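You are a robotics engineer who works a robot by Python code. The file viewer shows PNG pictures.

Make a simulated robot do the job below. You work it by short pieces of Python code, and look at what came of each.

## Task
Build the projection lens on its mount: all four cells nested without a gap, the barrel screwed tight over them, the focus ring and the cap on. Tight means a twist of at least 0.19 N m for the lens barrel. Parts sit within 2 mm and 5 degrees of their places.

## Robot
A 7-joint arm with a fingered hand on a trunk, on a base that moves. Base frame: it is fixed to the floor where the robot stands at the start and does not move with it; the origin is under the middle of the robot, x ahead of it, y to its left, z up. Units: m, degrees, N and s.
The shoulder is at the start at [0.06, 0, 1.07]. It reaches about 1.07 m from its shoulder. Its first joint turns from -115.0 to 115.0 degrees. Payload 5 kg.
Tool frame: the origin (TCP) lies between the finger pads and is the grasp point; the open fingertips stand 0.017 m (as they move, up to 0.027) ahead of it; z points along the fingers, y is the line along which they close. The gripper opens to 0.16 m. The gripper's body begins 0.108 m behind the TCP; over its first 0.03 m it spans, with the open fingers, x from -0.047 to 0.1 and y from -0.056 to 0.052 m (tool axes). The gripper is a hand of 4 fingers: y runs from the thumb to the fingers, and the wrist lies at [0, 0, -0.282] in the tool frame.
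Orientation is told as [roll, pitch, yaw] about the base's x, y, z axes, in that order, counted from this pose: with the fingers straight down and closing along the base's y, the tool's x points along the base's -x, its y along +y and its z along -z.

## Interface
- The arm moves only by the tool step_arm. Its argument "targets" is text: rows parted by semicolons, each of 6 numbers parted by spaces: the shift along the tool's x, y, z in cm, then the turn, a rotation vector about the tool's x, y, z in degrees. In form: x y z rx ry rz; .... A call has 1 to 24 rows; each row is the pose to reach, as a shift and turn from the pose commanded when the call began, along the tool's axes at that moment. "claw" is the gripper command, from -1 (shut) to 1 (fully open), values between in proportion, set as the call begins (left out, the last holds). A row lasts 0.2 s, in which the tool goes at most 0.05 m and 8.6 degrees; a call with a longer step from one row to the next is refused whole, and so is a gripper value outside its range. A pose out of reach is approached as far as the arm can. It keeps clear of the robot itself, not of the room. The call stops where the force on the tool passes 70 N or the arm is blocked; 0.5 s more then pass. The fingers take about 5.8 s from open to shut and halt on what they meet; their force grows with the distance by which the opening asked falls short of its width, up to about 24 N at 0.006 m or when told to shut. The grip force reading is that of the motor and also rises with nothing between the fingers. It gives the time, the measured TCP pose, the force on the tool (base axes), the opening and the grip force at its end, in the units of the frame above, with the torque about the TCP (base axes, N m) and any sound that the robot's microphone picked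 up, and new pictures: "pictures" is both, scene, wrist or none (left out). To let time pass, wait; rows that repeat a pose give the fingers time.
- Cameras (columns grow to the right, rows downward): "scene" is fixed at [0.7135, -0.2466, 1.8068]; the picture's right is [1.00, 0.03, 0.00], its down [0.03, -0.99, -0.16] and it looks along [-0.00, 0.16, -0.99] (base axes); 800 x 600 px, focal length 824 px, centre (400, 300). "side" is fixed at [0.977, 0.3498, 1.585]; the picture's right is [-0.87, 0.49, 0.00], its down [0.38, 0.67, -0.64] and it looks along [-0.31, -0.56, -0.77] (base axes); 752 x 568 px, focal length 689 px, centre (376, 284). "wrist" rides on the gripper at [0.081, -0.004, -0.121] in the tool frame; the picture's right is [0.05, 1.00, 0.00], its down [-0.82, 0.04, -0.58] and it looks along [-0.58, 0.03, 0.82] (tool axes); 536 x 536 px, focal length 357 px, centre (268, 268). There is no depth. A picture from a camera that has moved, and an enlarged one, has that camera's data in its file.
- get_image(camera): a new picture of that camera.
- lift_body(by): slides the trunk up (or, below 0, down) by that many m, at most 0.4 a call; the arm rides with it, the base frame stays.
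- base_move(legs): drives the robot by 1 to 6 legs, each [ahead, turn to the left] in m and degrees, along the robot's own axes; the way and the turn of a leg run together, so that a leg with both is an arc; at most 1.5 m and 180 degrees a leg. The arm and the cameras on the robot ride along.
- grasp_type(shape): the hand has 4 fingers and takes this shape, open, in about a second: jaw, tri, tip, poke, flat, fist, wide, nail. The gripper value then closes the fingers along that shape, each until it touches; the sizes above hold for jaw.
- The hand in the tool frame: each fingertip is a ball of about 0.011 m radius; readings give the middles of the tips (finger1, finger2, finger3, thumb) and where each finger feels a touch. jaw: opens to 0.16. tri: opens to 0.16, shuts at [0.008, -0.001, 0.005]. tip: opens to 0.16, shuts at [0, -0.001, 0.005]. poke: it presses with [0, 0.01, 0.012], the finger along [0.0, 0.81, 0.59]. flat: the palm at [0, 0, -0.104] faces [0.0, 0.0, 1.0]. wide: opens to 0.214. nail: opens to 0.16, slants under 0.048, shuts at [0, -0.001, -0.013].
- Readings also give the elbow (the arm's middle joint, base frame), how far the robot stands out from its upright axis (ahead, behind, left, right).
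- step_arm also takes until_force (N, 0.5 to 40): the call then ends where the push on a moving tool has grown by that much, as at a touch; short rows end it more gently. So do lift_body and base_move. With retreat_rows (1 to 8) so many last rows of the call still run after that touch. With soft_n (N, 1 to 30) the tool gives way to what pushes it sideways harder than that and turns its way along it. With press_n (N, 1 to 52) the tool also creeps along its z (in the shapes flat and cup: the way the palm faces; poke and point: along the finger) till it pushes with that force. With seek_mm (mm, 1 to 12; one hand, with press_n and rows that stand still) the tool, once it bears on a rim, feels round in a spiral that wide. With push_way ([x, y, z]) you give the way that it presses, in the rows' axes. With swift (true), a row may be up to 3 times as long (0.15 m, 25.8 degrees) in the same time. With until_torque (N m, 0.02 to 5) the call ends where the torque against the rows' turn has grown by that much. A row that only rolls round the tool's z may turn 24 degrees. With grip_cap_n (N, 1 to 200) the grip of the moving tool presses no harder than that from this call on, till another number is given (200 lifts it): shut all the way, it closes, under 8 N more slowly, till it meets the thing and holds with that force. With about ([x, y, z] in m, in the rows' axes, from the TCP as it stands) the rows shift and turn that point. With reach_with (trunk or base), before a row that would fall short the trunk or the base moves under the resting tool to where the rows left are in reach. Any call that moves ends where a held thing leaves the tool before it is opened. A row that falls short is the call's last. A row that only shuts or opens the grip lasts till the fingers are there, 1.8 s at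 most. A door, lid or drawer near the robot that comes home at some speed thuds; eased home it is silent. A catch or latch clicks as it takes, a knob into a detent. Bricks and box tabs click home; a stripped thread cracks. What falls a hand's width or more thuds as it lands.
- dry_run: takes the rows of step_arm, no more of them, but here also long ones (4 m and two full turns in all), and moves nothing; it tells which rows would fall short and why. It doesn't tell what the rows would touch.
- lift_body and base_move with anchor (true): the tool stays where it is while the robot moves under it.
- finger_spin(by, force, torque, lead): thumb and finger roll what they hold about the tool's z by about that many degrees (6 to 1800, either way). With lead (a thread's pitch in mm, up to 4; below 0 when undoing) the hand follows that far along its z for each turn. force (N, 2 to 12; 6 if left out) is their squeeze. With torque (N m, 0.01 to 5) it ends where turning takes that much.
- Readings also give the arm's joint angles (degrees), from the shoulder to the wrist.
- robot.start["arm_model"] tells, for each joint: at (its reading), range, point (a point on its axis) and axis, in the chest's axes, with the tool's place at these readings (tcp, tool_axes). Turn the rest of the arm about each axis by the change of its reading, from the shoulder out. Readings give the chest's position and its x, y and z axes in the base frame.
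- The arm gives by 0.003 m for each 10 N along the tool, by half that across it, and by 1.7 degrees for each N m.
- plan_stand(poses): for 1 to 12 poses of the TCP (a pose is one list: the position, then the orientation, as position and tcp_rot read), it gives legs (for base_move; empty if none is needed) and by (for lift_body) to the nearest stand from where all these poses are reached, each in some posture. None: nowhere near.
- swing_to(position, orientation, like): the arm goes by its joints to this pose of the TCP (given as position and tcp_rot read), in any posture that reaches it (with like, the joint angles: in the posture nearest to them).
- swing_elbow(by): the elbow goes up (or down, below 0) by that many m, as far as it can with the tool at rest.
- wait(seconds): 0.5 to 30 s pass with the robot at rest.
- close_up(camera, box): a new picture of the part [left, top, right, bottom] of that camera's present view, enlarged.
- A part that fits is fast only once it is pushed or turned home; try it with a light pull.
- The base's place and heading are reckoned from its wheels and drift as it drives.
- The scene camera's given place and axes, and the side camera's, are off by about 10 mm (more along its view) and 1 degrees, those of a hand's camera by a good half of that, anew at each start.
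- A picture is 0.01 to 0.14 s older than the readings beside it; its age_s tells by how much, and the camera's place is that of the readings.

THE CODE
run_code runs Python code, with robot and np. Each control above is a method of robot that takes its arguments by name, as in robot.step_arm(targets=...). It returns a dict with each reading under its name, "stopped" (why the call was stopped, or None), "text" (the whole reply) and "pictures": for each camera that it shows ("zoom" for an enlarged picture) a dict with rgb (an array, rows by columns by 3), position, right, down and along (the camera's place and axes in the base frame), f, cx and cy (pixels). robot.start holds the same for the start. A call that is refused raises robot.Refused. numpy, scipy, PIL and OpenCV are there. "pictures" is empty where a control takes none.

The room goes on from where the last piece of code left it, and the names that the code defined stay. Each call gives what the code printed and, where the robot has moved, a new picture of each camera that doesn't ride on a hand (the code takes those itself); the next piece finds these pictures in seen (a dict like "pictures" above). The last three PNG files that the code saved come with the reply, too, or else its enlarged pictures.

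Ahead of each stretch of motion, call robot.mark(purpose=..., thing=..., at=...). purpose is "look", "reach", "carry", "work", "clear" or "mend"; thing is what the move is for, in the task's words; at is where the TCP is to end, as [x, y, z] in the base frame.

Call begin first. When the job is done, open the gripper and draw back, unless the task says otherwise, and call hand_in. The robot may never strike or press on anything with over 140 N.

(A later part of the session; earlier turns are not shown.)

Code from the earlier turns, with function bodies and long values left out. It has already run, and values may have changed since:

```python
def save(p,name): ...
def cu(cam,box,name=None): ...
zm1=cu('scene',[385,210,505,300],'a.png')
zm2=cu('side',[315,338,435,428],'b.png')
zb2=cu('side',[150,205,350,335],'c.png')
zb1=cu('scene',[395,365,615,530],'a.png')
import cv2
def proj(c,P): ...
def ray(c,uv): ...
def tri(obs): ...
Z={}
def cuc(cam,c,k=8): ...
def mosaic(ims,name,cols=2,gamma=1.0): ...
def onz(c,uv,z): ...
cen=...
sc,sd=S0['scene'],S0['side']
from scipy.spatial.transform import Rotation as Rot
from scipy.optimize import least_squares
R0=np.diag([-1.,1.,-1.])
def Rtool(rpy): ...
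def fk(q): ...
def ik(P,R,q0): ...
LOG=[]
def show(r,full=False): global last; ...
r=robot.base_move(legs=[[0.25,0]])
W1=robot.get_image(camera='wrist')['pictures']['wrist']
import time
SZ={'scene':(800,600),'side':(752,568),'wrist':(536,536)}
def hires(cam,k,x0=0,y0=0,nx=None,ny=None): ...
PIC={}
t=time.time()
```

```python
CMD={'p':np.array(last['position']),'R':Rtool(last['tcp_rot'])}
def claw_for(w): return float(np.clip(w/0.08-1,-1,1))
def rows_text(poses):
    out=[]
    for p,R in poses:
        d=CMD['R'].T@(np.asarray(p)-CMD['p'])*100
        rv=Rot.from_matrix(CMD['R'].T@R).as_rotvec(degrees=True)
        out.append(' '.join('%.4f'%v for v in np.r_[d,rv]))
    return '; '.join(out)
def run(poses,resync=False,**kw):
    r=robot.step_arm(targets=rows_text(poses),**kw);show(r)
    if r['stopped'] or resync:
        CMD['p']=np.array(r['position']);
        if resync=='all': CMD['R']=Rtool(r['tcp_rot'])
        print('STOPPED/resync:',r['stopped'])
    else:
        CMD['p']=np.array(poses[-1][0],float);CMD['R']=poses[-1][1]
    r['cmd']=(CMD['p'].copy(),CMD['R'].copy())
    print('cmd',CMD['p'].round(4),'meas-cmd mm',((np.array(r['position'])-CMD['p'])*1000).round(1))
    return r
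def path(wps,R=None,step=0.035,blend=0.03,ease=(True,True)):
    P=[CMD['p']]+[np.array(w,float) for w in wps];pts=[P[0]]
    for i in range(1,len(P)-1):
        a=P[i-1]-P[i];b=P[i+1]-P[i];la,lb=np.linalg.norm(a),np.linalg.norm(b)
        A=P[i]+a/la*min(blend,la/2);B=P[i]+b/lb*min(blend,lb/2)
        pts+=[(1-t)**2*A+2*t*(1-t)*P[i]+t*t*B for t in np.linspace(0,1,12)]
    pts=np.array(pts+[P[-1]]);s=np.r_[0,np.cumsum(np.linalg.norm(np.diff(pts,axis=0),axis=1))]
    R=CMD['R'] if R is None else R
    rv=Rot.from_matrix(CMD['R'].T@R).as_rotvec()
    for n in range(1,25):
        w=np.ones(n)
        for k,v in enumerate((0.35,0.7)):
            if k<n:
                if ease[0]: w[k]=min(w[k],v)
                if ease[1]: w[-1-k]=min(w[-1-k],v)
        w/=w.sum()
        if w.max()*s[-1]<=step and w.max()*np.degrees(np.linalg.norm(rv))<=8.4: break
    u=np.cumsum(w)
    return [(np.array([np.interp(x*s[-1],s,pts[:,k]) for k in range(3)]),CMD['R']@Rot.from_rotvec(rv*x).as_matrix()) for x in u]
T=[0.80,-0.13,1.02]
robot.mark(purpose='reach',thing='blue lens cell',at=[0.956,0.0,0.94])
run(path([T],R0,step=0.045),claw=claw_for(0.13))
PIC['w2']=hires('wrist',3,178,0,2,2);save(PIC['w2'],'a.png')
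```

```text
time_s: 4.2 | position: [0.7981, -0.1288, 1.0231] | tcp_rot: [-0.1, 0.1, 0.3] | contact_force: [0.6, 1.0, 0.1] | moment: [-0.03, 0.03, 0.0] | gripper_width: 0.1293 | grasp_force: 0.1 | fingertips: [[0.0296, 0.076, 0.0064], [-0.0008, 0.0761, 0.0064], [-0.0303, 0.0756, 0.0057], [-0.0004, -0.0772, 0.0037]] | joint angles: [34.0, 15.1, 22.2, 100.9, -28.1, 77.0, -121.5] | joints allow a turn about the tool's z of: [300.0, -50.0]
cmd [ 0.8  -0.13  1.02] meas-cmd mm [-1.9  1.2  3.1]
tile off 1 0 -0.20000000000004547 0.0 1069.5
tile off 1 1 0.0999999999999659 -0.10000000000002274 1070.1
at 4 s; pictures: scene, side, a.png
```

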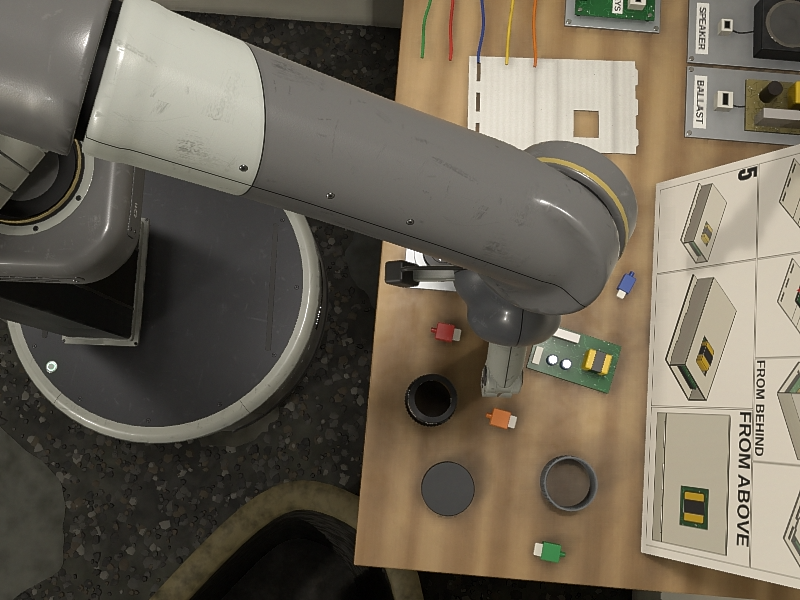

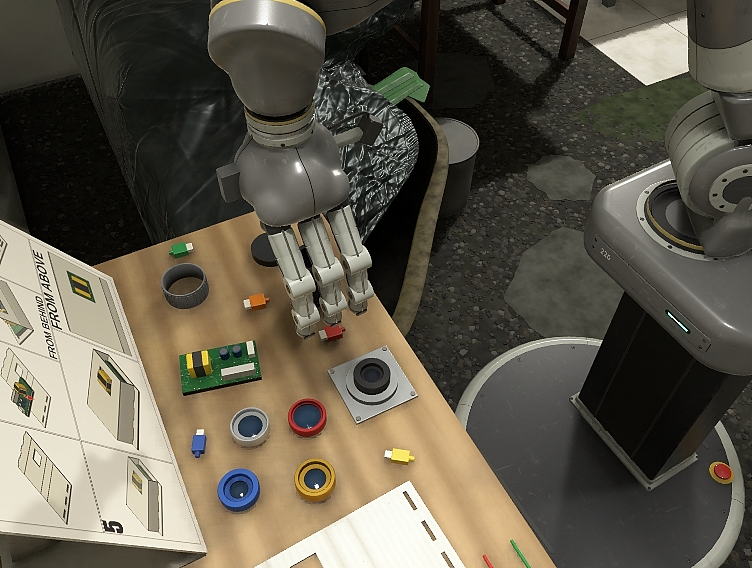

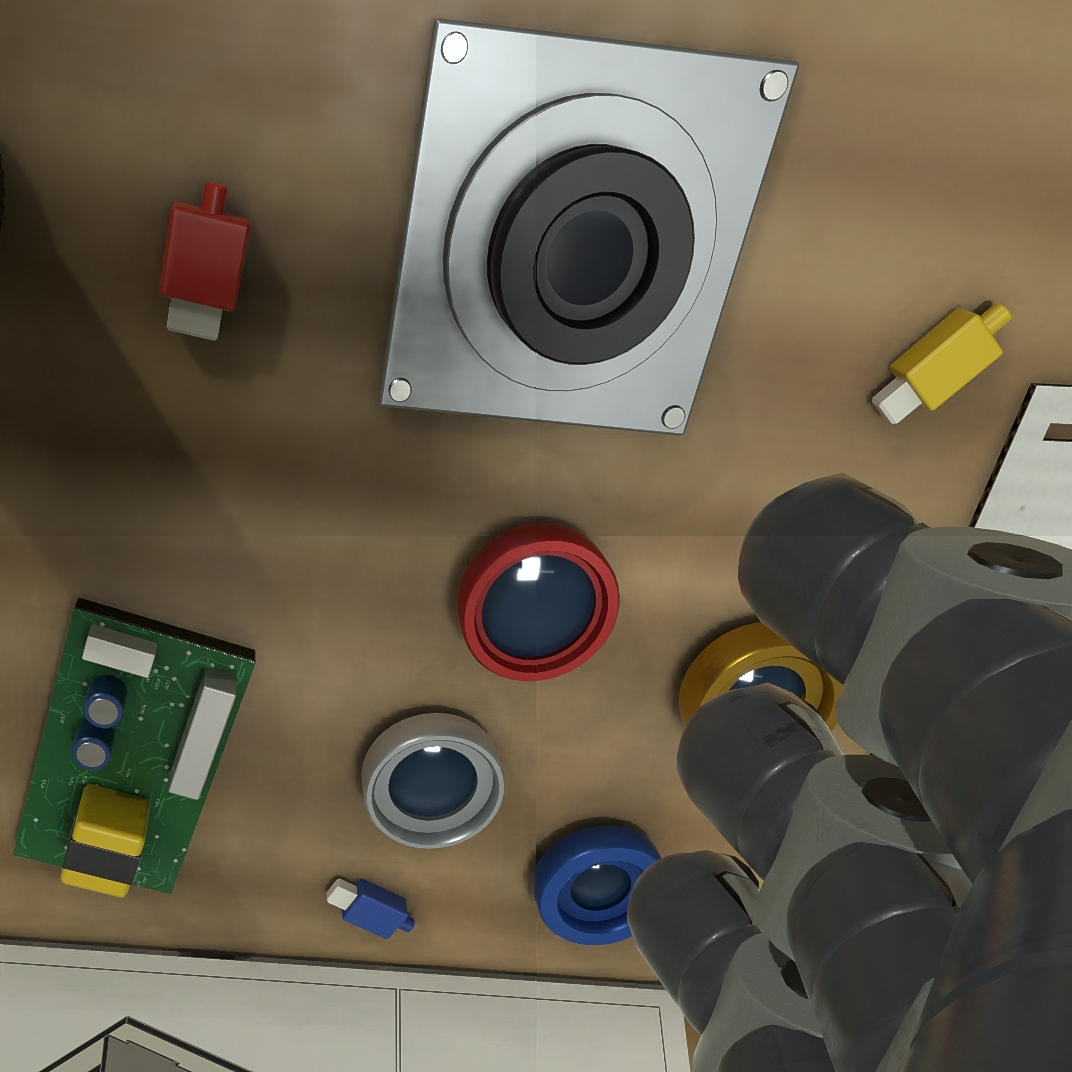

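```python
print(last['text'])
PIC['w2']=hires('wrist',4,0,0,4,3)
for k in ('w1','w2'):
    c=PIC[k];Rt=Rtool(c['rot'])
    print(k,Rt.T@(c['position']-c['tcp']),Rt.T@c['right'],Rt.T@c['down'],Rt.T@c['along'])
for r in [robot.start]+LOG:
    p,R,_=fk(r['joint angles']);A=np.array(r['chest axes']).T
    print(r['position'],(A@p+r['chest position']).round(4),r['tcp_rot'],Rot.from_matrix(A@R@R0.T).as_euler('xyz',degrees=True).round(2),r['robot x, y, heading'])
PIC['sd2']=hires('side',5,250,250,1,1);mosaic([PIC['sd2']],'b.png',1,0.7)
mosaic([PIC['w2']['rgb'][:,:1072]],'a.png',1,0.6)
```

```text
time_s: 4.2
position: [0.7981, -0.1288, 1.0231]
tcp_rot: [-0.1, 0.1, 0.3]
contact_force: [0.6, 1.0, 0.1]
moment: [-0.03, 0.03, 0.0]
gripper_width: 0.1293
grasp_force: 0.1
shape: jaw
fingertips: [[0.0296, 0.076, 0.0064], [-0.0008, 0.0761, 0.0064], [-0.0303, 0.0756, 0.0057], [-0.0004, -0.0772, 0.0037]]
joint angles: [34.0, 15.1, 22.2, 100.9, -28.1, 77.0, -121.5]
elbow: [0.4312, -0.0636, 1.4345]
joints allow a turn about the tool's z of: [300.0, -50.0]
trunk travel left (down, up): [-0.679, 0.311]
robot x, y, heading: [0.2472, -0.002, 0.3]
stands out: [0.612, 0.302, 0.345, 0.345]
chest position: [0.2494, -0.0006, 1.0711]
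chest axes: [[1.0, 0.0057, -0.0001], [-0.0057, 1.0, 0.0], [0.0001, 0.0, 1.0]]
w1 [ 0.08052403 -0.00437844 -0.1206    ] [ 5.29716159e-02  9.98691047e-01 -2.00000000e-04] [-0.81523701  0.04313204 -0.5775    ] [-0.5766696  0.030881   0.8164   ]
w2 [ 0.0810316  -0.00388799 -0.12095216] [5.09673769e-02 9.98683398e-01 7.45929272e-04] [-0.81553044  0.0420179  -0.57719846] [-0.5765774   0.02881409  0.81654588]
[0.3987, -0.3708, 1.0694] [ 0.3999 -0.3693  1.0687] [0.0, 0.0, 0.1] [ 0.06  0.   -0.06] [-0.0025, -0.0017, -0.3]
[0.6514, -0.3683, 1.0691] [ 0.6513 -0.3686  1.0702] [0.0, 0.0, 0.3] [0.06 0.03 0.28] [0.2474, -0.002, 0.3]
[0.7981, -0.1288, 1.0231] [ 0.7982 -0.1301  1.0242] [-0.1, 0.1, 0.3] [-0.15  0.07  0.33] [0.2472, -0.002, 0.3]
at 4 s; pictures: b.png, a.png
```

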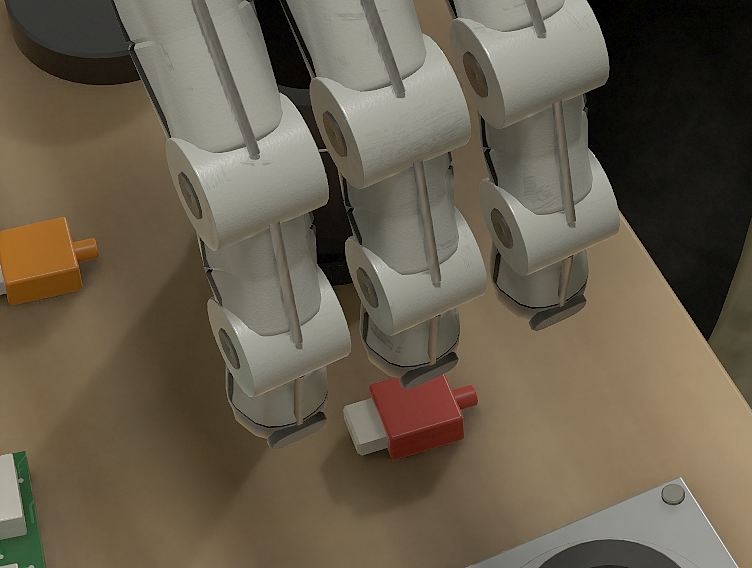

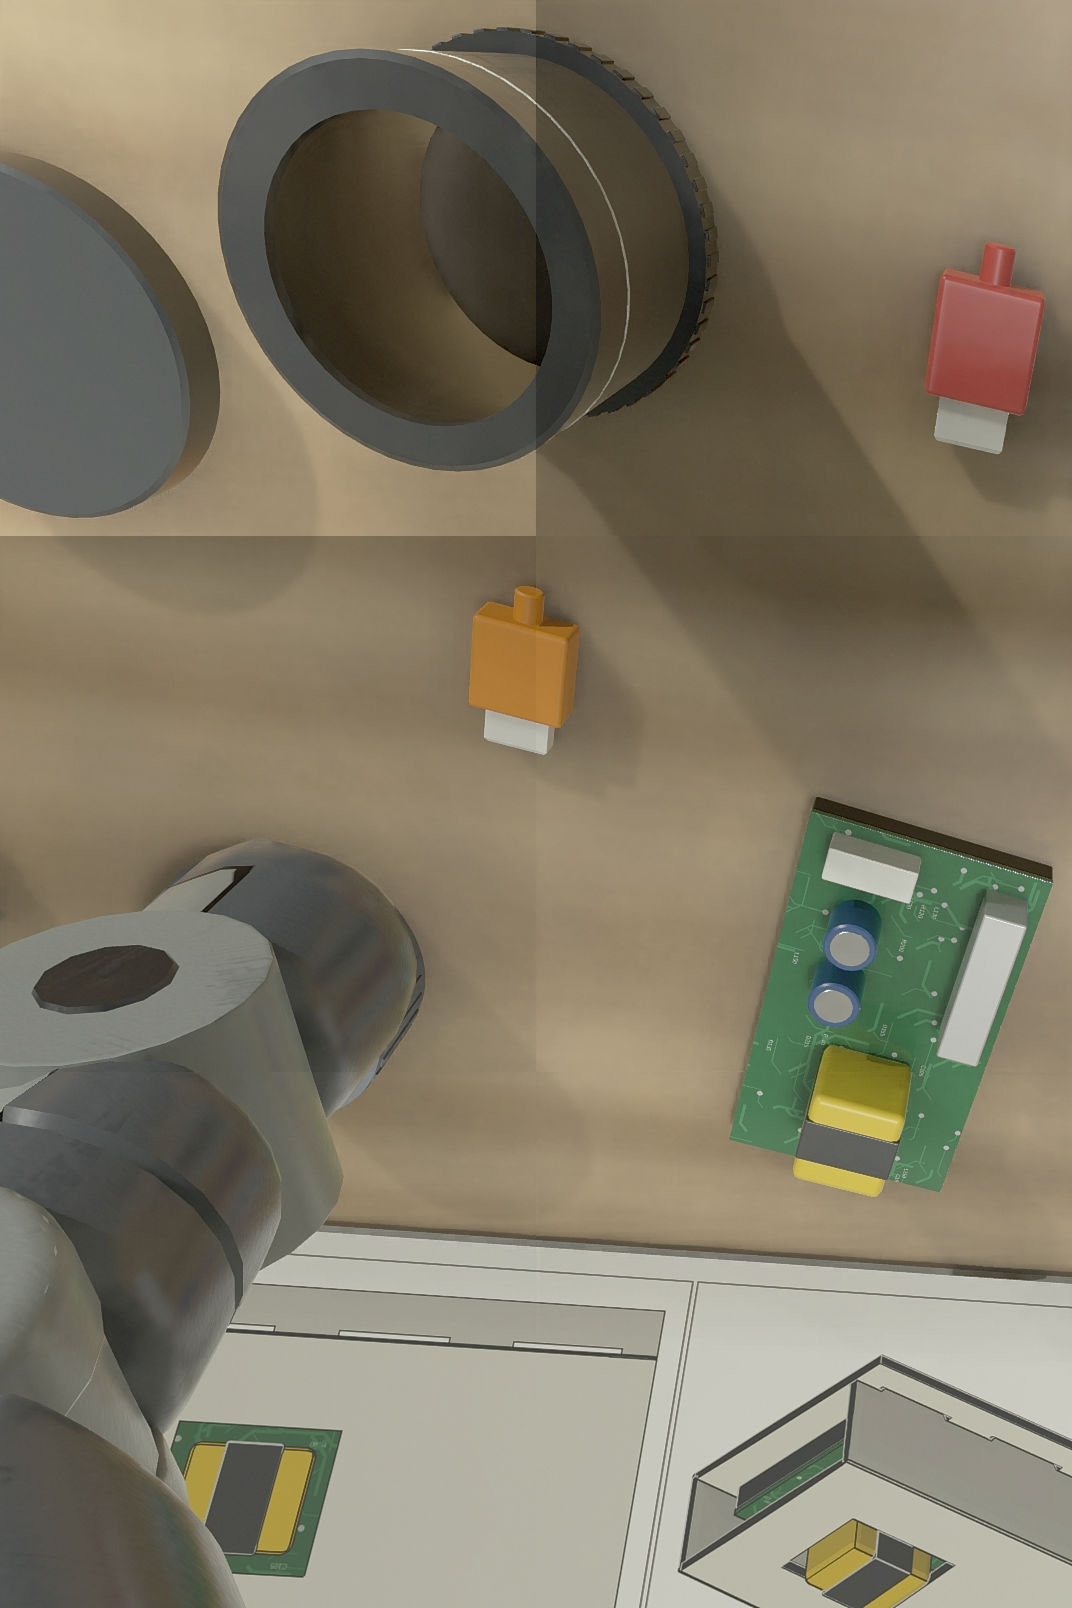

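```python
from scipy.ndimage import map_coordinates, gaussian_filter
CAL={'scene':np.zeros(6),'side':np.zeros(6),'wrist':np.zeros(6)}   # mm, deg in camera axes
PN={}  # per-picture pose noise
def corr(c,cal=None,pn=None):
    cal=CAL[c['cam']] if cal is None else cal
    Rn=np.c_[c['right'],c['down'],c['along']];u,_,vt=np.linalg.svd(Rn);Rn=u@vt
    R=Rn@Rot.from_rotvec(cal[3:],degrees=True).as_matrix();p=c['position']+Rn@cal[:3]/1000
    if pn is not None:
        Q=Rot.from_rotvec(pn[3:],degrees=True).as_matrix();R=Q@R;p=c['tcp']+Q@(p-c['tcp'])+pn[:3]/1000
    o=dict(c);o.update(position=p,right=R[:,0],down=R[:,1],along=R[:,2]);return o
def C(k): return corr(PIC[k],None,PN.get(k))
def conv(src,uv,dst): return ((uv[0]-src['cx'])/src['f']*dst['f']+dst['cx'],(uv[1]-src['cy'])/src['f']*dst['f']+dst['cy'])
OB={}
def ob(n,k,uv,src=None): OB.setdefault(n,{})[k]=conv(src,uv,PIC[k]) if src is not None else uv
w3=lambda u,v:((u/3+178)*4,v*4/3)
for i,(a,b,c) in enumerate(zip([(183.5,73),(605,107.5),(575,523),(148.5,487.5)],[(614,349),(272,505),(106,209),(436,68)],[(775,85),(674,417),(401,390),(454,47)])):
    ob('bolt%d'%i,'sc',a,zm1);ob('bolt%d'%i,'sd',b,zm2);ob('bolt%d'%i,'w2',w3(*c))
for n in cen: ob(n,'sc',cen[n][0],Z[n][0]);ob(n,'sd',cen[n][1],Z[n][1])
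ob('red','w2',w3(538,605));ob('white','w2',w3(433,781));ob('blue','w2',w3(601,885))
for n,a,b,c in [('barrel',(138,121),(612,229),(1128,494)),('cap',(192,450),(457,195),(683,430)),('ring',(639,432),(126,320),(678,819))]:
    ob(n,'sc',a,zb1);ob(n,'sd',b,zb2);ob(n,'w1',c)
ob('mount','sc',(385,271),zm1);ob('mount','sd',(356,223),zm2)
ob('c1','sc',(553,359.4),sc);ob('c2','sc',(566.8,363.8),sc);ob('c1','w1',(1107,772));ob('c2','w1',(1081,806));ob('c1','w2',(850,947));ob('c2','w2',(833,1004))
names=list(OB);cams=['scene','side','wrist']
SIG={'scene':np.array([7,7,12,.7,.7,.7]),'side':np.array([7,7,12,.7,.7,.7]),'wrist':np.array([4,4,6,.4,.4,.4])}
def f(x):
    res=[x[6*i:6*i+6]/SIG[c] for i,c in enumerate(cams)]
    cc={k:corr(PIC[k],x[6*cams.index(PIC[k]['cam']):][:6]) for k in ('sc','sd','w1','w2')}
    for i,n in enumerate(names):
        for k,uv in OB[n].items(): res.append((proj(cc[k],x[18+3*i:21+3*i])-uv)/2)
    return np.concatenate(res)
s=least_squares(f,np.r_[np.zeros(18),np.concatenate([tri([(PIC[k],uv) for k,uv in OB[n].items()])[0] for n in names])],x_scale='jac')
for i,c in enumerate(cams): CAL[c]=s.x[6*i:6*i+6];print(c,CAL[c].round(2))
PT={n:s.x[18+3*i:21+3*i] for i,n in enumerate(names)}
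for n in PT: print(n,PT[n].round(4),{k:(proj(C(k),PT[n])-uv).round(1).tolist() for k,uv in OB[n].items()})
```

```text
scene [-2.43  7.97 11.84 -0.29  0.03 -0.72]
side [1.81 0.74 5.29 0.5  0.14 0.42]
wrist [ 2.2   2.53 -2.39 -0.    0.04  0.25]
bolt0 [ 0.7182 -0.0144  0.8518] {'sc': [0.1, -0.6], 'sd': [0.1, -0.2], 'w2': [-0.4, -0.0]}
bolt1 [ 0.7926 -0.0175  0.8519] {'sc': [0.6, -0.5], 'sd': [-0.4, -0.2], 'w2': [-0.1, -0.7]}
bolt2 [ 0.7894 -0.0919  0.8524] {'sc': [0.6, -0.3], 'sd': [0.1, -0.1], 'w2': [-0.2, -0.5]}
bolt3 [ 0.715  -0.0889  0.852 ] {'sc': [-0.1, 0.6], 'sd': [0.1, -0.1], 'w2': [0.4, 0.1]}
yellow [0.8723 0.0294 0.8606] {'sc': [0.1, 0.0], 'sd': [0.1, -0.0]}
blue [ 0.9501 -0.0021  0.858 ] {'sc': [0.1, -0.0], 'sd': [0.1, -0.0], 'w2': [-0.0, -0.0]}
red [ 0.8456 -0.0456  0.8598] {'sc': [-0.9, 0.2], 'sd': [0.1, 0.4], 'w2': [-0.1, 0.8]}
white [ 0.9091 -0.0672  0.8589] {'sc': [-0.2, 0.2], 'sd': [0.2, 0.2], 'w2': [0.0, 0.3]}
barrel [ 0.7466 -0.2227  0.9184] {'sc': [-1.3, 1.3], 'sd': [-0.9, 1.6], 'w1': [1.0, 0.9]}
cap [ 0.7693 -0.319   0.86  ] {'sc': [0.3, -0.8], 'sd': [0.3, -0.4], 'w1': [-0.9, -0.1]}
ring [ 0.9021 -0.3069  0.8762] {'sc': [0.8, -1.2], 'sd': [0.0, -1.2], 'w1': [-1.1, -1.0]}
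mount [ 0.7539 -0.053   0.8721] {'sc': [0.1, 0.1], 'sd': [0.2, -0.0]}
c1 [ 0.8821 -0.1717  0.8688] {'sc': [0.2, 0.5], 'w1': [0.5, -0.1], 'w2': [0.1, -0.1]}
c2 [ 0.8975 -0.1761  0.8691] {'sc': [-0.4, 0.6], 'w1': [-0.1, 0.2], 'w2': [0.7, 0.2]}
at 4 s; pictures: none, as the robot has not moved
```

```python
def circ(c,n=120,a0=0,a1=360):
    t=np.radians(np.linspace(a0,a1,n,endpoint=False));return np.c_[c[0]+c[3]*np.cos(t),c[1]+c[3]*np.sin(t),np.full(n,c[2])]
def overlay(c,circles,size=700,gamma=0.6,margin=0.15,dot=True):
    U=[proj(c,circ(k,90) if np.ndim(k)==1 else k) for k in circles];A=np.vstack(U)
    lo,hi=A.min(0),A.max(0);m=(lo+hi)/2;h=(hi-lo).max()*(0.5+margin);s=size/(2*h)
    M=np.array([[s,0,-(m[0]-h)*s+0.5*s-0.5],[0,s,-(m[1]-h)*s+0.5*s-0.5]])
    im=cv2.warpAffine(np.asarray(c['rgb']),M,(size,size),flags=cv2.INTER_CUBIC);im=(255*(im/255.)**gamma).astype(np.uint8)
    cols=[(0,255,0),(255,0,255),(0,255,255),(255,255,0),(255,80,0),(255,255,255)]
    for i,u in enumerate(U):
        for p in (u-(m-h))*s: cv2.circle(im,(int((p[0]-.5)*16),int((p[1]-.5)*16)),14,cols[i%6],-1,cv2.LINE_AA,4)
    return im
def K(n,z,d): return np.array([PT[n][0],PT[n][1],z,d/2000])
zt=0.8465
ims=[]
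for k in ('sd','w2'):
    ims.append(overlay(C(k),[K('blue',0.8640,43),K('blue',0.8640,32.3),K('blue',zt+.005,44)]))
    ims.append(overlay(C(k),[K('mount',0.8721,44),K('mount',0.8721,28.4),K('mount',0.857,45),K('mount',0.857,64),K('mount',0.851,64)]))
mosaic(ims,'a.png')
ims=[]
for k in ('sd','w1'):
    ims.append(overlay(C(k),[K('barrel',0.9184,52),K('barrel',0.9184,40),K('barrel',0.9,54),K('barrel',zt+.01,62),K('barrel',zt,62)],520))
    ims.append(overlay(C(k),[K('ring',0.8762,56),K('ring',0.8762,61),K('ring',zt,56),K('ring',zt,62)],520))
    ims.append(overlay(C(k),[K('cap',0.86,60),K('cap',zt,61)],520))
mosaic(ims,'b.png',3)
```

```text
at 4 s; pictures: a.png, b.png
```

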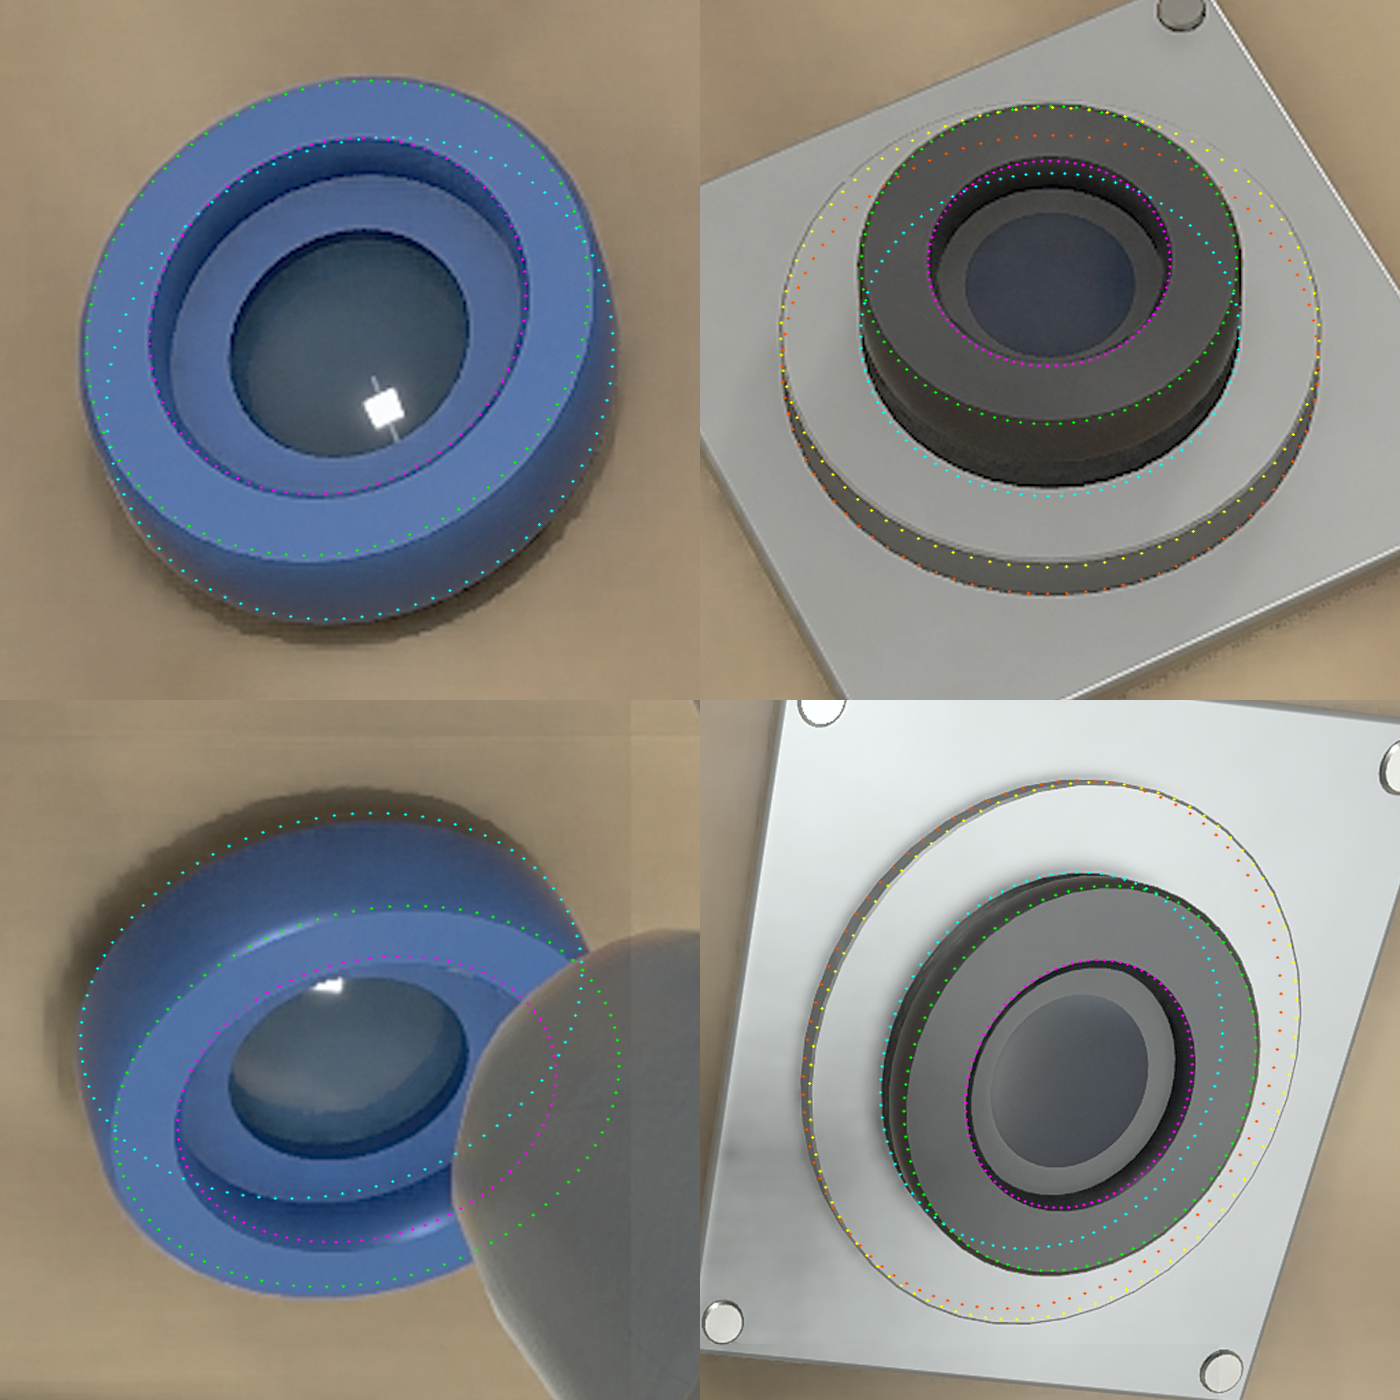

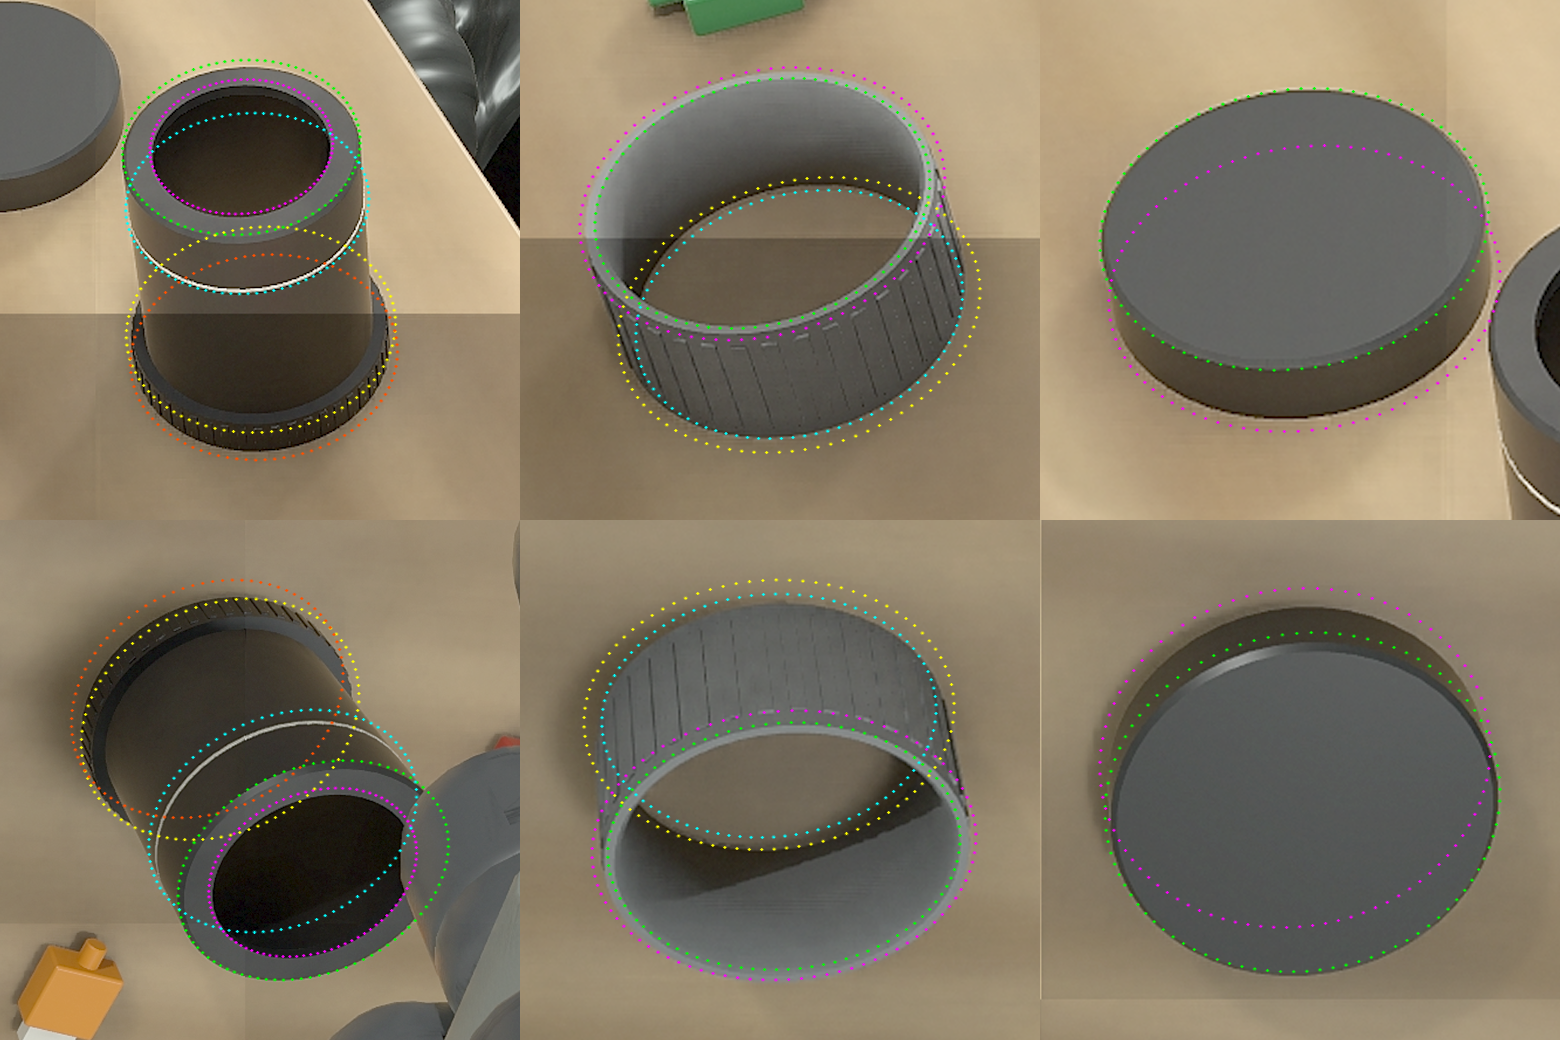

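```python
def edges(c,k,arc=None,win_mm=1.2,n=90,minc=6):
    # arc: None full, 'near'/'far' half seen from camera
    a=np.degrees(np.arctan2(c['position'][1]-k[1],c['position'][0]-k[0]))
    a0,a1={None:(0,360),'near':(a-65,a+65),'far':(a+120,a+240),'far2':(a+145,a+215)}[arc] if not isinstance(arc,tuple) else arc
    n=max(8,int(n*(a1-a0)/360))
    U=proj(c,circ(k,n,a0,a1));U2=proj(c,circ(k,n,a0+.5,a1+.5));T=U2-U;T/=np.linalg.norm(T,axis=1)[:,None];N=np.c_[T[:,1],-T[:,0]]
    w=win_mm/1000*c['f']/((k[:3]-c['position'])@c['along']);s=np.arange(-w-2,w+2.01,.25)
    im=np.asarray(c['rgb']);H,W=im.shape[:2];out=[]
    for u,nn,tt in zip(U,N,T):
        X=u[None,None]+s[None,:,None]*nn+np.array([-1.5,0,1.5])[:,None,None]*tt-0.5
        if X[...,0].min()<0 or X[...,1].min()<0 or X[...,0].max()>W-1 or X[...,1].max()>H-1: continue
        v=cv2.remap(im,X[...,0].astype(np.float32),X[...,1].astype(np.float32),cv2.INTER_LINEAR).astype(float)
        v=(255*(v/255)**.6).mean(0)
        g=np.linalg.norm(gaussian_filter(v,(3,0),order=(1,0)),axis=1)*4
        i=np.argmax(g[8:-8])+8
        if g[i]<minc or i in (8,len(s)-9): continue
        out.append(u+nn*s[i])
    return np.array(out).reshape(-1,2)
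def cres(c,k,E):
    d=c['along']+np.outer((E[:,0]-c['cx'])/c['f'],c['right'])+np.outer((E[:,1]-c['cy'])/c['f'],c['down'])
    P=c['position']+d*((k[2]-c['position'][2])/d[:,2])[:,None]
    t=np.arctan2(P[:,1]-k[1],P[:,0]-k[0])
    Q=lambda t:proj(c,np.c_[k[0]+k[3]*np.cos(t),k[1]+k[3]*np.sin(t),np.full(len(t),k[2])])
    U=Q(t);T=Q(t+.001)-U;T/=np.linalg.norm(T,axis=1)[:,None]
    return (E-U)[:,0]*T[:,1]-(E-U)[:,1]*T[:,0]
AX={n:PT[n][:2].copy() for n in PT}
CI={}  # (obj,name): [z,r]
def addc(o,n,z,d,views): CI[(o,n)]={'z':z,'r':d/2000,'v':{(v if isinstance(v,str) else v[0]):(None if isinstance(v,str) else v[1]) for v in views}}
for n,dl,dr,h in [('blue',20.4,32.3,.005),('yellow',24.3,36.3,.005),('white',28.5,40.4,.005),('red',32.6,37.8,.003)]:
    v=['sc','sd']+(['w2'] if n!='yellow' else [])
    addc(n,'lens',PT[n][2],dl,v);addc(n,'rec',PT[n][2]+h,dr,[(k,None if k=='sc' else 'far') for k in v])
for i in range(4): addc('bolt%d'%i,'top',PT['bolt%d'%i][2],5.4,['sc','w2'])
addc('mount','rec',.8725,28.4,['sc','sd','w2']);addc('mount','disc',.858,63.6,['sc',('sd','near'),'w2']);addc('mount','discb',.851,64,[('sd','near')])
addc('barrel','in',.918,39,['sc',('sd','near'),'w1','w2']);addc('barrel','line',.9,52.5,[('sd','near'),('w1','near'),('w2','near')]);addc('barrel','bot',.849,60,[('sd','near'),('w1','near'),('w2','near')])
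addc('ring','in',.876,56,['sc','sd','w1']);addc('ring','botin',.849,55,[('sc','far'),('sd','far2'),('w1','far2')])
addc('cap','top',.8595,59.5,['sc',('sd','far'),('w1','far')]);addc('cap','bot',.849,60,[('sd','near'),('w1','near'),('w2','near')])
addc('c1','top',PT['c1'][2],8,['sc','w1','w2']);addc('c2','top',PT['c2'][2],8,['sc','w1','w2'])
def KK(o,n): return np.r_[AX[o],CI[(o,n)]['z'],CI[(o,n)]['r']]
EXTRA=[]
def BA(win=1.2,verbose=True):
    ED={(key,k):edges(C(k),KK(*key),arc,min(win,ci['r']*150)) for key,ci in CI.items() for k,arc in ci['v'].items()}
    ED={k:v for k,v in ED.items() if len(v)>4}
    used=sorted({k for _,k in ED}|{e[0] for e in EXTRA});wp=[k for k in used if PIC[k]['cam']=='wrist'];objs=list(AX);keys=list(CI)
    x0=np.r_[np.concatenate([CAL[c] for c in cams]),np.concatenate([PN.get(k,np.zeros(6)) for k in wp]),np.concatenate([AX[o]*1000 for o in objs]),np.concatenate([[CI[k]['z']*1000,CI[k]['r']*1000] for k in keys])]
    o1=18+6*len(wp);o2=o1+2*len(objs)
    def f(x,det=False):
        res=[x[6*i:6*i+6]/SIG[c] for i,c in enumerate(cams)]+[x[18+6*i:24+6*i]/np.array([.5,.5,.5,.08,.08,.08]) for i in range(len(wp))]+[(x[o1:]-x0[o1:])/30]
        cc={k:corr(PIC[k],x[6*cams.index(PIC[k]['cam']):][:6],x[18+6*wp.index(k):][:6] if k in wp else None) for k in used};D={}
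        for (key,k),E in ED.items():
            kk=np.r_[x[o1+2*objs.index(key[0]):][:2],x[o2+2*keys.index(key):][:2]]/1000
            e=cres(cc[k],kk,E);D[key,k]=(len(e),round(float(np.median(np.abs(e))),1))
            res.append(np.sign(e)*np.sqrt(np.log1p((e/0.8)**2))*0.5)
        for e in EXTRA: res.append(e[1](cc[e[0]]))
        return D if det else np.concatenate(res)
    s=least_squares(f,x0,x_scale='jac',max_nfev=40);x=s.x
    sg=np.sqrt(np.diag(np.linalg.inv(s.jac.T@s.jac)))
    for i,c in enumerate(cams): CAL[c]=x[6*i:6*i+6]
    for i,k in enumerate(wp): PN[k]=x[18+6*i:24+6*i]
    for i,o in enumerate(objs): AX[o]=x[o1+2*i:][:2]/1000
    for i,k in enumerate(keys): CI[k]['z'],CI[k]['r']=x[o2+2*i:][:2]/1000
    if verbose:
        for i,c in enumerate(cams): print(c,CAL[c].round(2),'+-',sg[6*i:6*i+6].round(2))
        for k in wp: print(k,PN[k].round(2))
        D=f(x,True)
        if verbose!='short':
          for k in keys: print(k,AX[k[0]].round(4),'z %.4f d %.1f'%(CI[k]['z'],CI[k]['r']*2000),{v:D.get((k,v)) for v in CI[k]['v']})
t=time.time();BA(1.2,False);BA(0.7);print(time.time()-t)
```

```text
scene [-0.84  5.5  12.57 -0.35 -0.09 -0.8 ] +- [3.24 3.12 3.87 0.08 0.08 0.13]
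side [ 0.26 -2.86  6.47  0.24  0.28  0.19] +- [3.38 3.41 3.76 0.08 0.12 0.12]
wrist [ 2.41  1.96 -1.28  0.1   0.28  0.29] +- [2.98 3.02 3.57 0.09 0.11 0.13]
w1 [-0.07 -0.05  0.03 -0.01  0.   -0.05]
w2 [ 0.09  0.09 -0.    0.03  0.    0.05]
('blue', 'lens') [ 9.491e-01 -8.000e-04] z 0.8589 d 20.7 {'sc': (90, 0.0), 'sd': (90, 0.1), 'w2': (90, 0.1)}
('blue', 'rec') [ 9.491e-01 -8.000e-04] z 0.8644 d 32.5 {'sc': (90, 0.1), 'sd': (30, 0.0), 'w2': (16, 0.1)}
('yellow', 'lens') [0.8714 0.0305] z 0.8619 d 24.6 {'sc': (90, 0.0), 'sd': (88, 0.1)}
('yellow', 'rec') [0.8714 0.0305] z 0.8675 d 36.5 {'sc': (88, 0.1), 'sd': (30, 0.1)}
('white', 'lens') [ 0.9083 -0.0656] z 0.8600 d 28.7 {'sc': (90, 0.0), 'sd': (89, 0.1), 'w2': (89, 0.1)}
('white', 'rec') [ 0.9083 -0.0656] z 0.8656 d 40.5 {'sc': (83, 0.0), 'sd': (30, 0.1), 'w2': (28, 0.1)}
('red', 'lens') [ 0.845  -0.0442] z 0.8615 d 32.7 {'sc': (90, 0.1), 'sd': (90, 0.1), 'w2': (90, 0.1)}
('red', 'rec') [ 0.845  -0.0442] z 0.8644 d 37.9 {'sc': (90, 0.2), 'sd': (29, 0.1), 'w2': (30, 0.1)}
('bolt0', 'top') [ 0.7176 -0.0134] z 0.8528 d 5.3 {'sc': (90, 0.1), 'w2': (81, 0.1)}
('bolt1', 'top') [ 0.7918 -0.0164] z 0.8529 d 5.2 {'sc': (90, 0.2), 'w2': (90, 0.1)}
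('bolt2', 'top') [ 0.7889 -0.0906] z 0.8529 d 5.3 {'sc': (90, 0.1), 'w2': (82, 0.1)}
('bolt3', 'top') [ 0.7147 -0.0875] z 0.8520 d 5.3 {'sc': (90, 0.1), 'w2': (88, 0.1)}
('mount', 'rec') [ 0.7533 -0.0519] z 0.8734 d 28.5 {'sc': (89, 0.2), 'sd': (85, 0.1), 'w2': (90, 0.1)}
('mount', 'disc') [ 0.7533 -0.0519] z 0.8590 d 63.5 {'sc': (89, 0.4), 'sd': (32, 0.8), 'w2': (89, 0.3)}
('mount', 'discb') [ 0.7533 -0.0519] z 0.8516 d 64.1 {'sd': (32, 0.0)}
('barrel', 'in') [ 0.7469 -0.2209] z 0.9174 d 38.9 {'sc': (90, 0.1), 'sd': (32, 0.1), 'w1': (79, 0.3), 'w2': (88, 0.2)}
('barrel', 'line') [ 0.7469 -0.2209] z 0.9013 d 52.2 {'sd': (31, 0.1), 'w1': (32, 0.3), 'w2': (32, 1.7)}
('barrel', 'bot') [ 0.7469 -0.2209] z 0.8481 d 58.3 {'sd': (32, 0.2), 'w1': (32, 0.2), 'w2': (29, 0.7)}
('ring', 'in') [ 0.9017 -0.3046] z 0.8750 d 56.7 {'sc': (78, 0.5), 'sd': (77, 0.4), 'w1': (81, 0.5)}
('ring', 'botin') [ 0.9017 -0.3046] z 0.8480 d 55.0 {'sc': (30, 0.4), 'sd': (17, 0.3), 'w1': (15, 0.2)}
('cap', 'top') [ 0.7695 -0.3171] z 0.8598 d 58.4 {'sc': (82, 0.5), 'sd': (30, 0.0), 'w1': (30, 0.2)}
('cap', 'bot') [ 0.7695 -0.3171] z 0.8480 d 59.0 {'sd': (32, 0.1), 'w1': (32, 0.1), 'w2': (32, 0.2)}
('c1', 'top') [ 0.8819 -0.1699] z 0.8682 d 8.8 {'sc': (90, 0.1), 'w1': (90, 0.1), 'w2': (90, 0.1)}
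('c2', 'top') [ 0.8974 -0.1741] z 0.8683 d 8.8 {'sc': (90, 0.1), 'w1': (90, 0.2), 'w2': (90, 0.1)}
24.427555084228516
at 4 s; pictures: none, as the robot has not moved
```

```python
def sph(c,P,r,n=70):
    d=P-c['position'];L=np.linalg.norm(d);d/=L;a=np.cross(d,[0,0,1.]);a/=np.linalg.norm(a);b=np.cross(d,a)
    t=np.linspace(0,2*np.pi,n,endpoint=False);rr=r*np.sqrt(1-(r/L)**2)
    return P-d*r*r/L+rr*(np.outer(np.cos(t),a)+np.outer(np.sin(t),b))
def tipsW(c): return c['tcp']+c['tips']@Rtool(c['rot']).T
ims=[]
for k,ids in [('w2',[0,1,2]),('w2',[3]),('w1',[0,1,2]),('sd2',[0,1,2])]:
    c=C(k);ims.append(overlay(c,[sph(c,tipsW(c)[i],0.011) for i in ids],700,0.6,0.2))
mosaic(ims,'a.png')
```

```text
at 4 s; pictures: a.png
```

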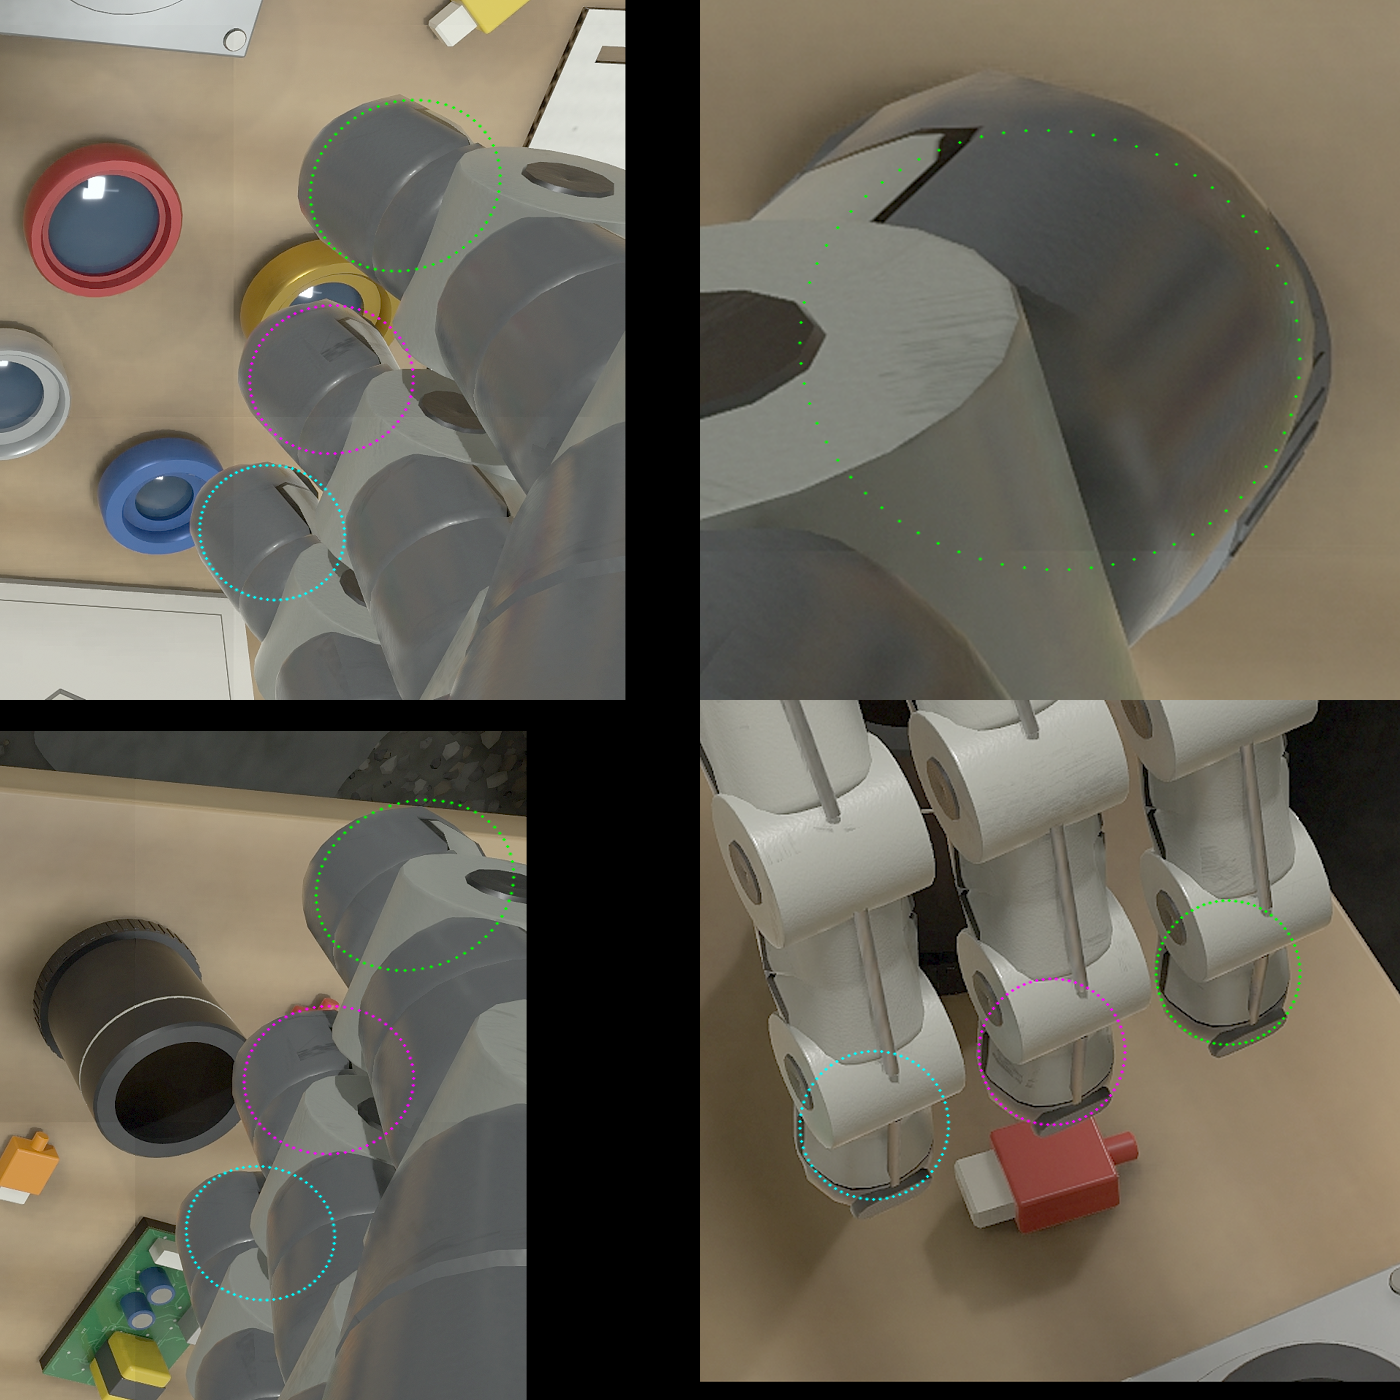

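```python
def sync(w=1.0,rot=False):
    CMD['p']=CMD['p']+w*(np.array(last['position'])-CMD['p'])
    if rot: CMD['R']=Rtool(last['tcp_rot'])
sync(1,True)
B=AX['blue']
robot.mark(purpose='reach',thing='blue lens cell',at=[float(B[0]),float(B[1]),0.866])
run(path([[B[0]-0.005,B[1]-0.004,0.935],[B[0],B[1],0.895]],R0,step=0.03),claw=claw_for(0.062))
PIC['w3']=hires('wrist',3,0,0,3,2);PIC['sd3']=hires('side',4,150,400,1,1)
mosaic([PIC['w3']],'a.png',1,0.7);mosaic([PIC['sd3']],'b.png',1,0.7)
```

```text
time_s: 6.8 | position: [0.9515, -0.0036, 0.8902] | tcp_rot: [0.0, -0.2, -0.2] | contact_force: [-0.3, 0.2, 0.0] | moment: [-0.05, -0.05, 0.03] | gripper_width: 0.0616 | grasp_force: 0.0 | fingertips: [[0.0304, 0.0407, 0.0058], [0.0, 0.0403, 0.0058], [-0.03, 0.0409, 0.006], [-0.0003, -0.0427, 0.0045]] | joint angles: [14.2, 42.3, 21.0, 79.7, -35.9, 71.4, -99.6] | joints allow a turn about the tool's z of: [360.0, -80.0]
cmd [ 9.491e-01 -8.000e-04  8.950e-01] meas-cmd mm [ 2.4 -2.8 -4.8]
tile off 2 0 -0.20000000000004547 0.0 1069.5
tile off 1 1 -0.10000000000002274 -0.10000000000002274 1070.1
tile off 2 1 -0.20000000000004547 -0.10000000000002274 1069.5
at 7 s; pictures: scene, side, a.png, b.png
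```

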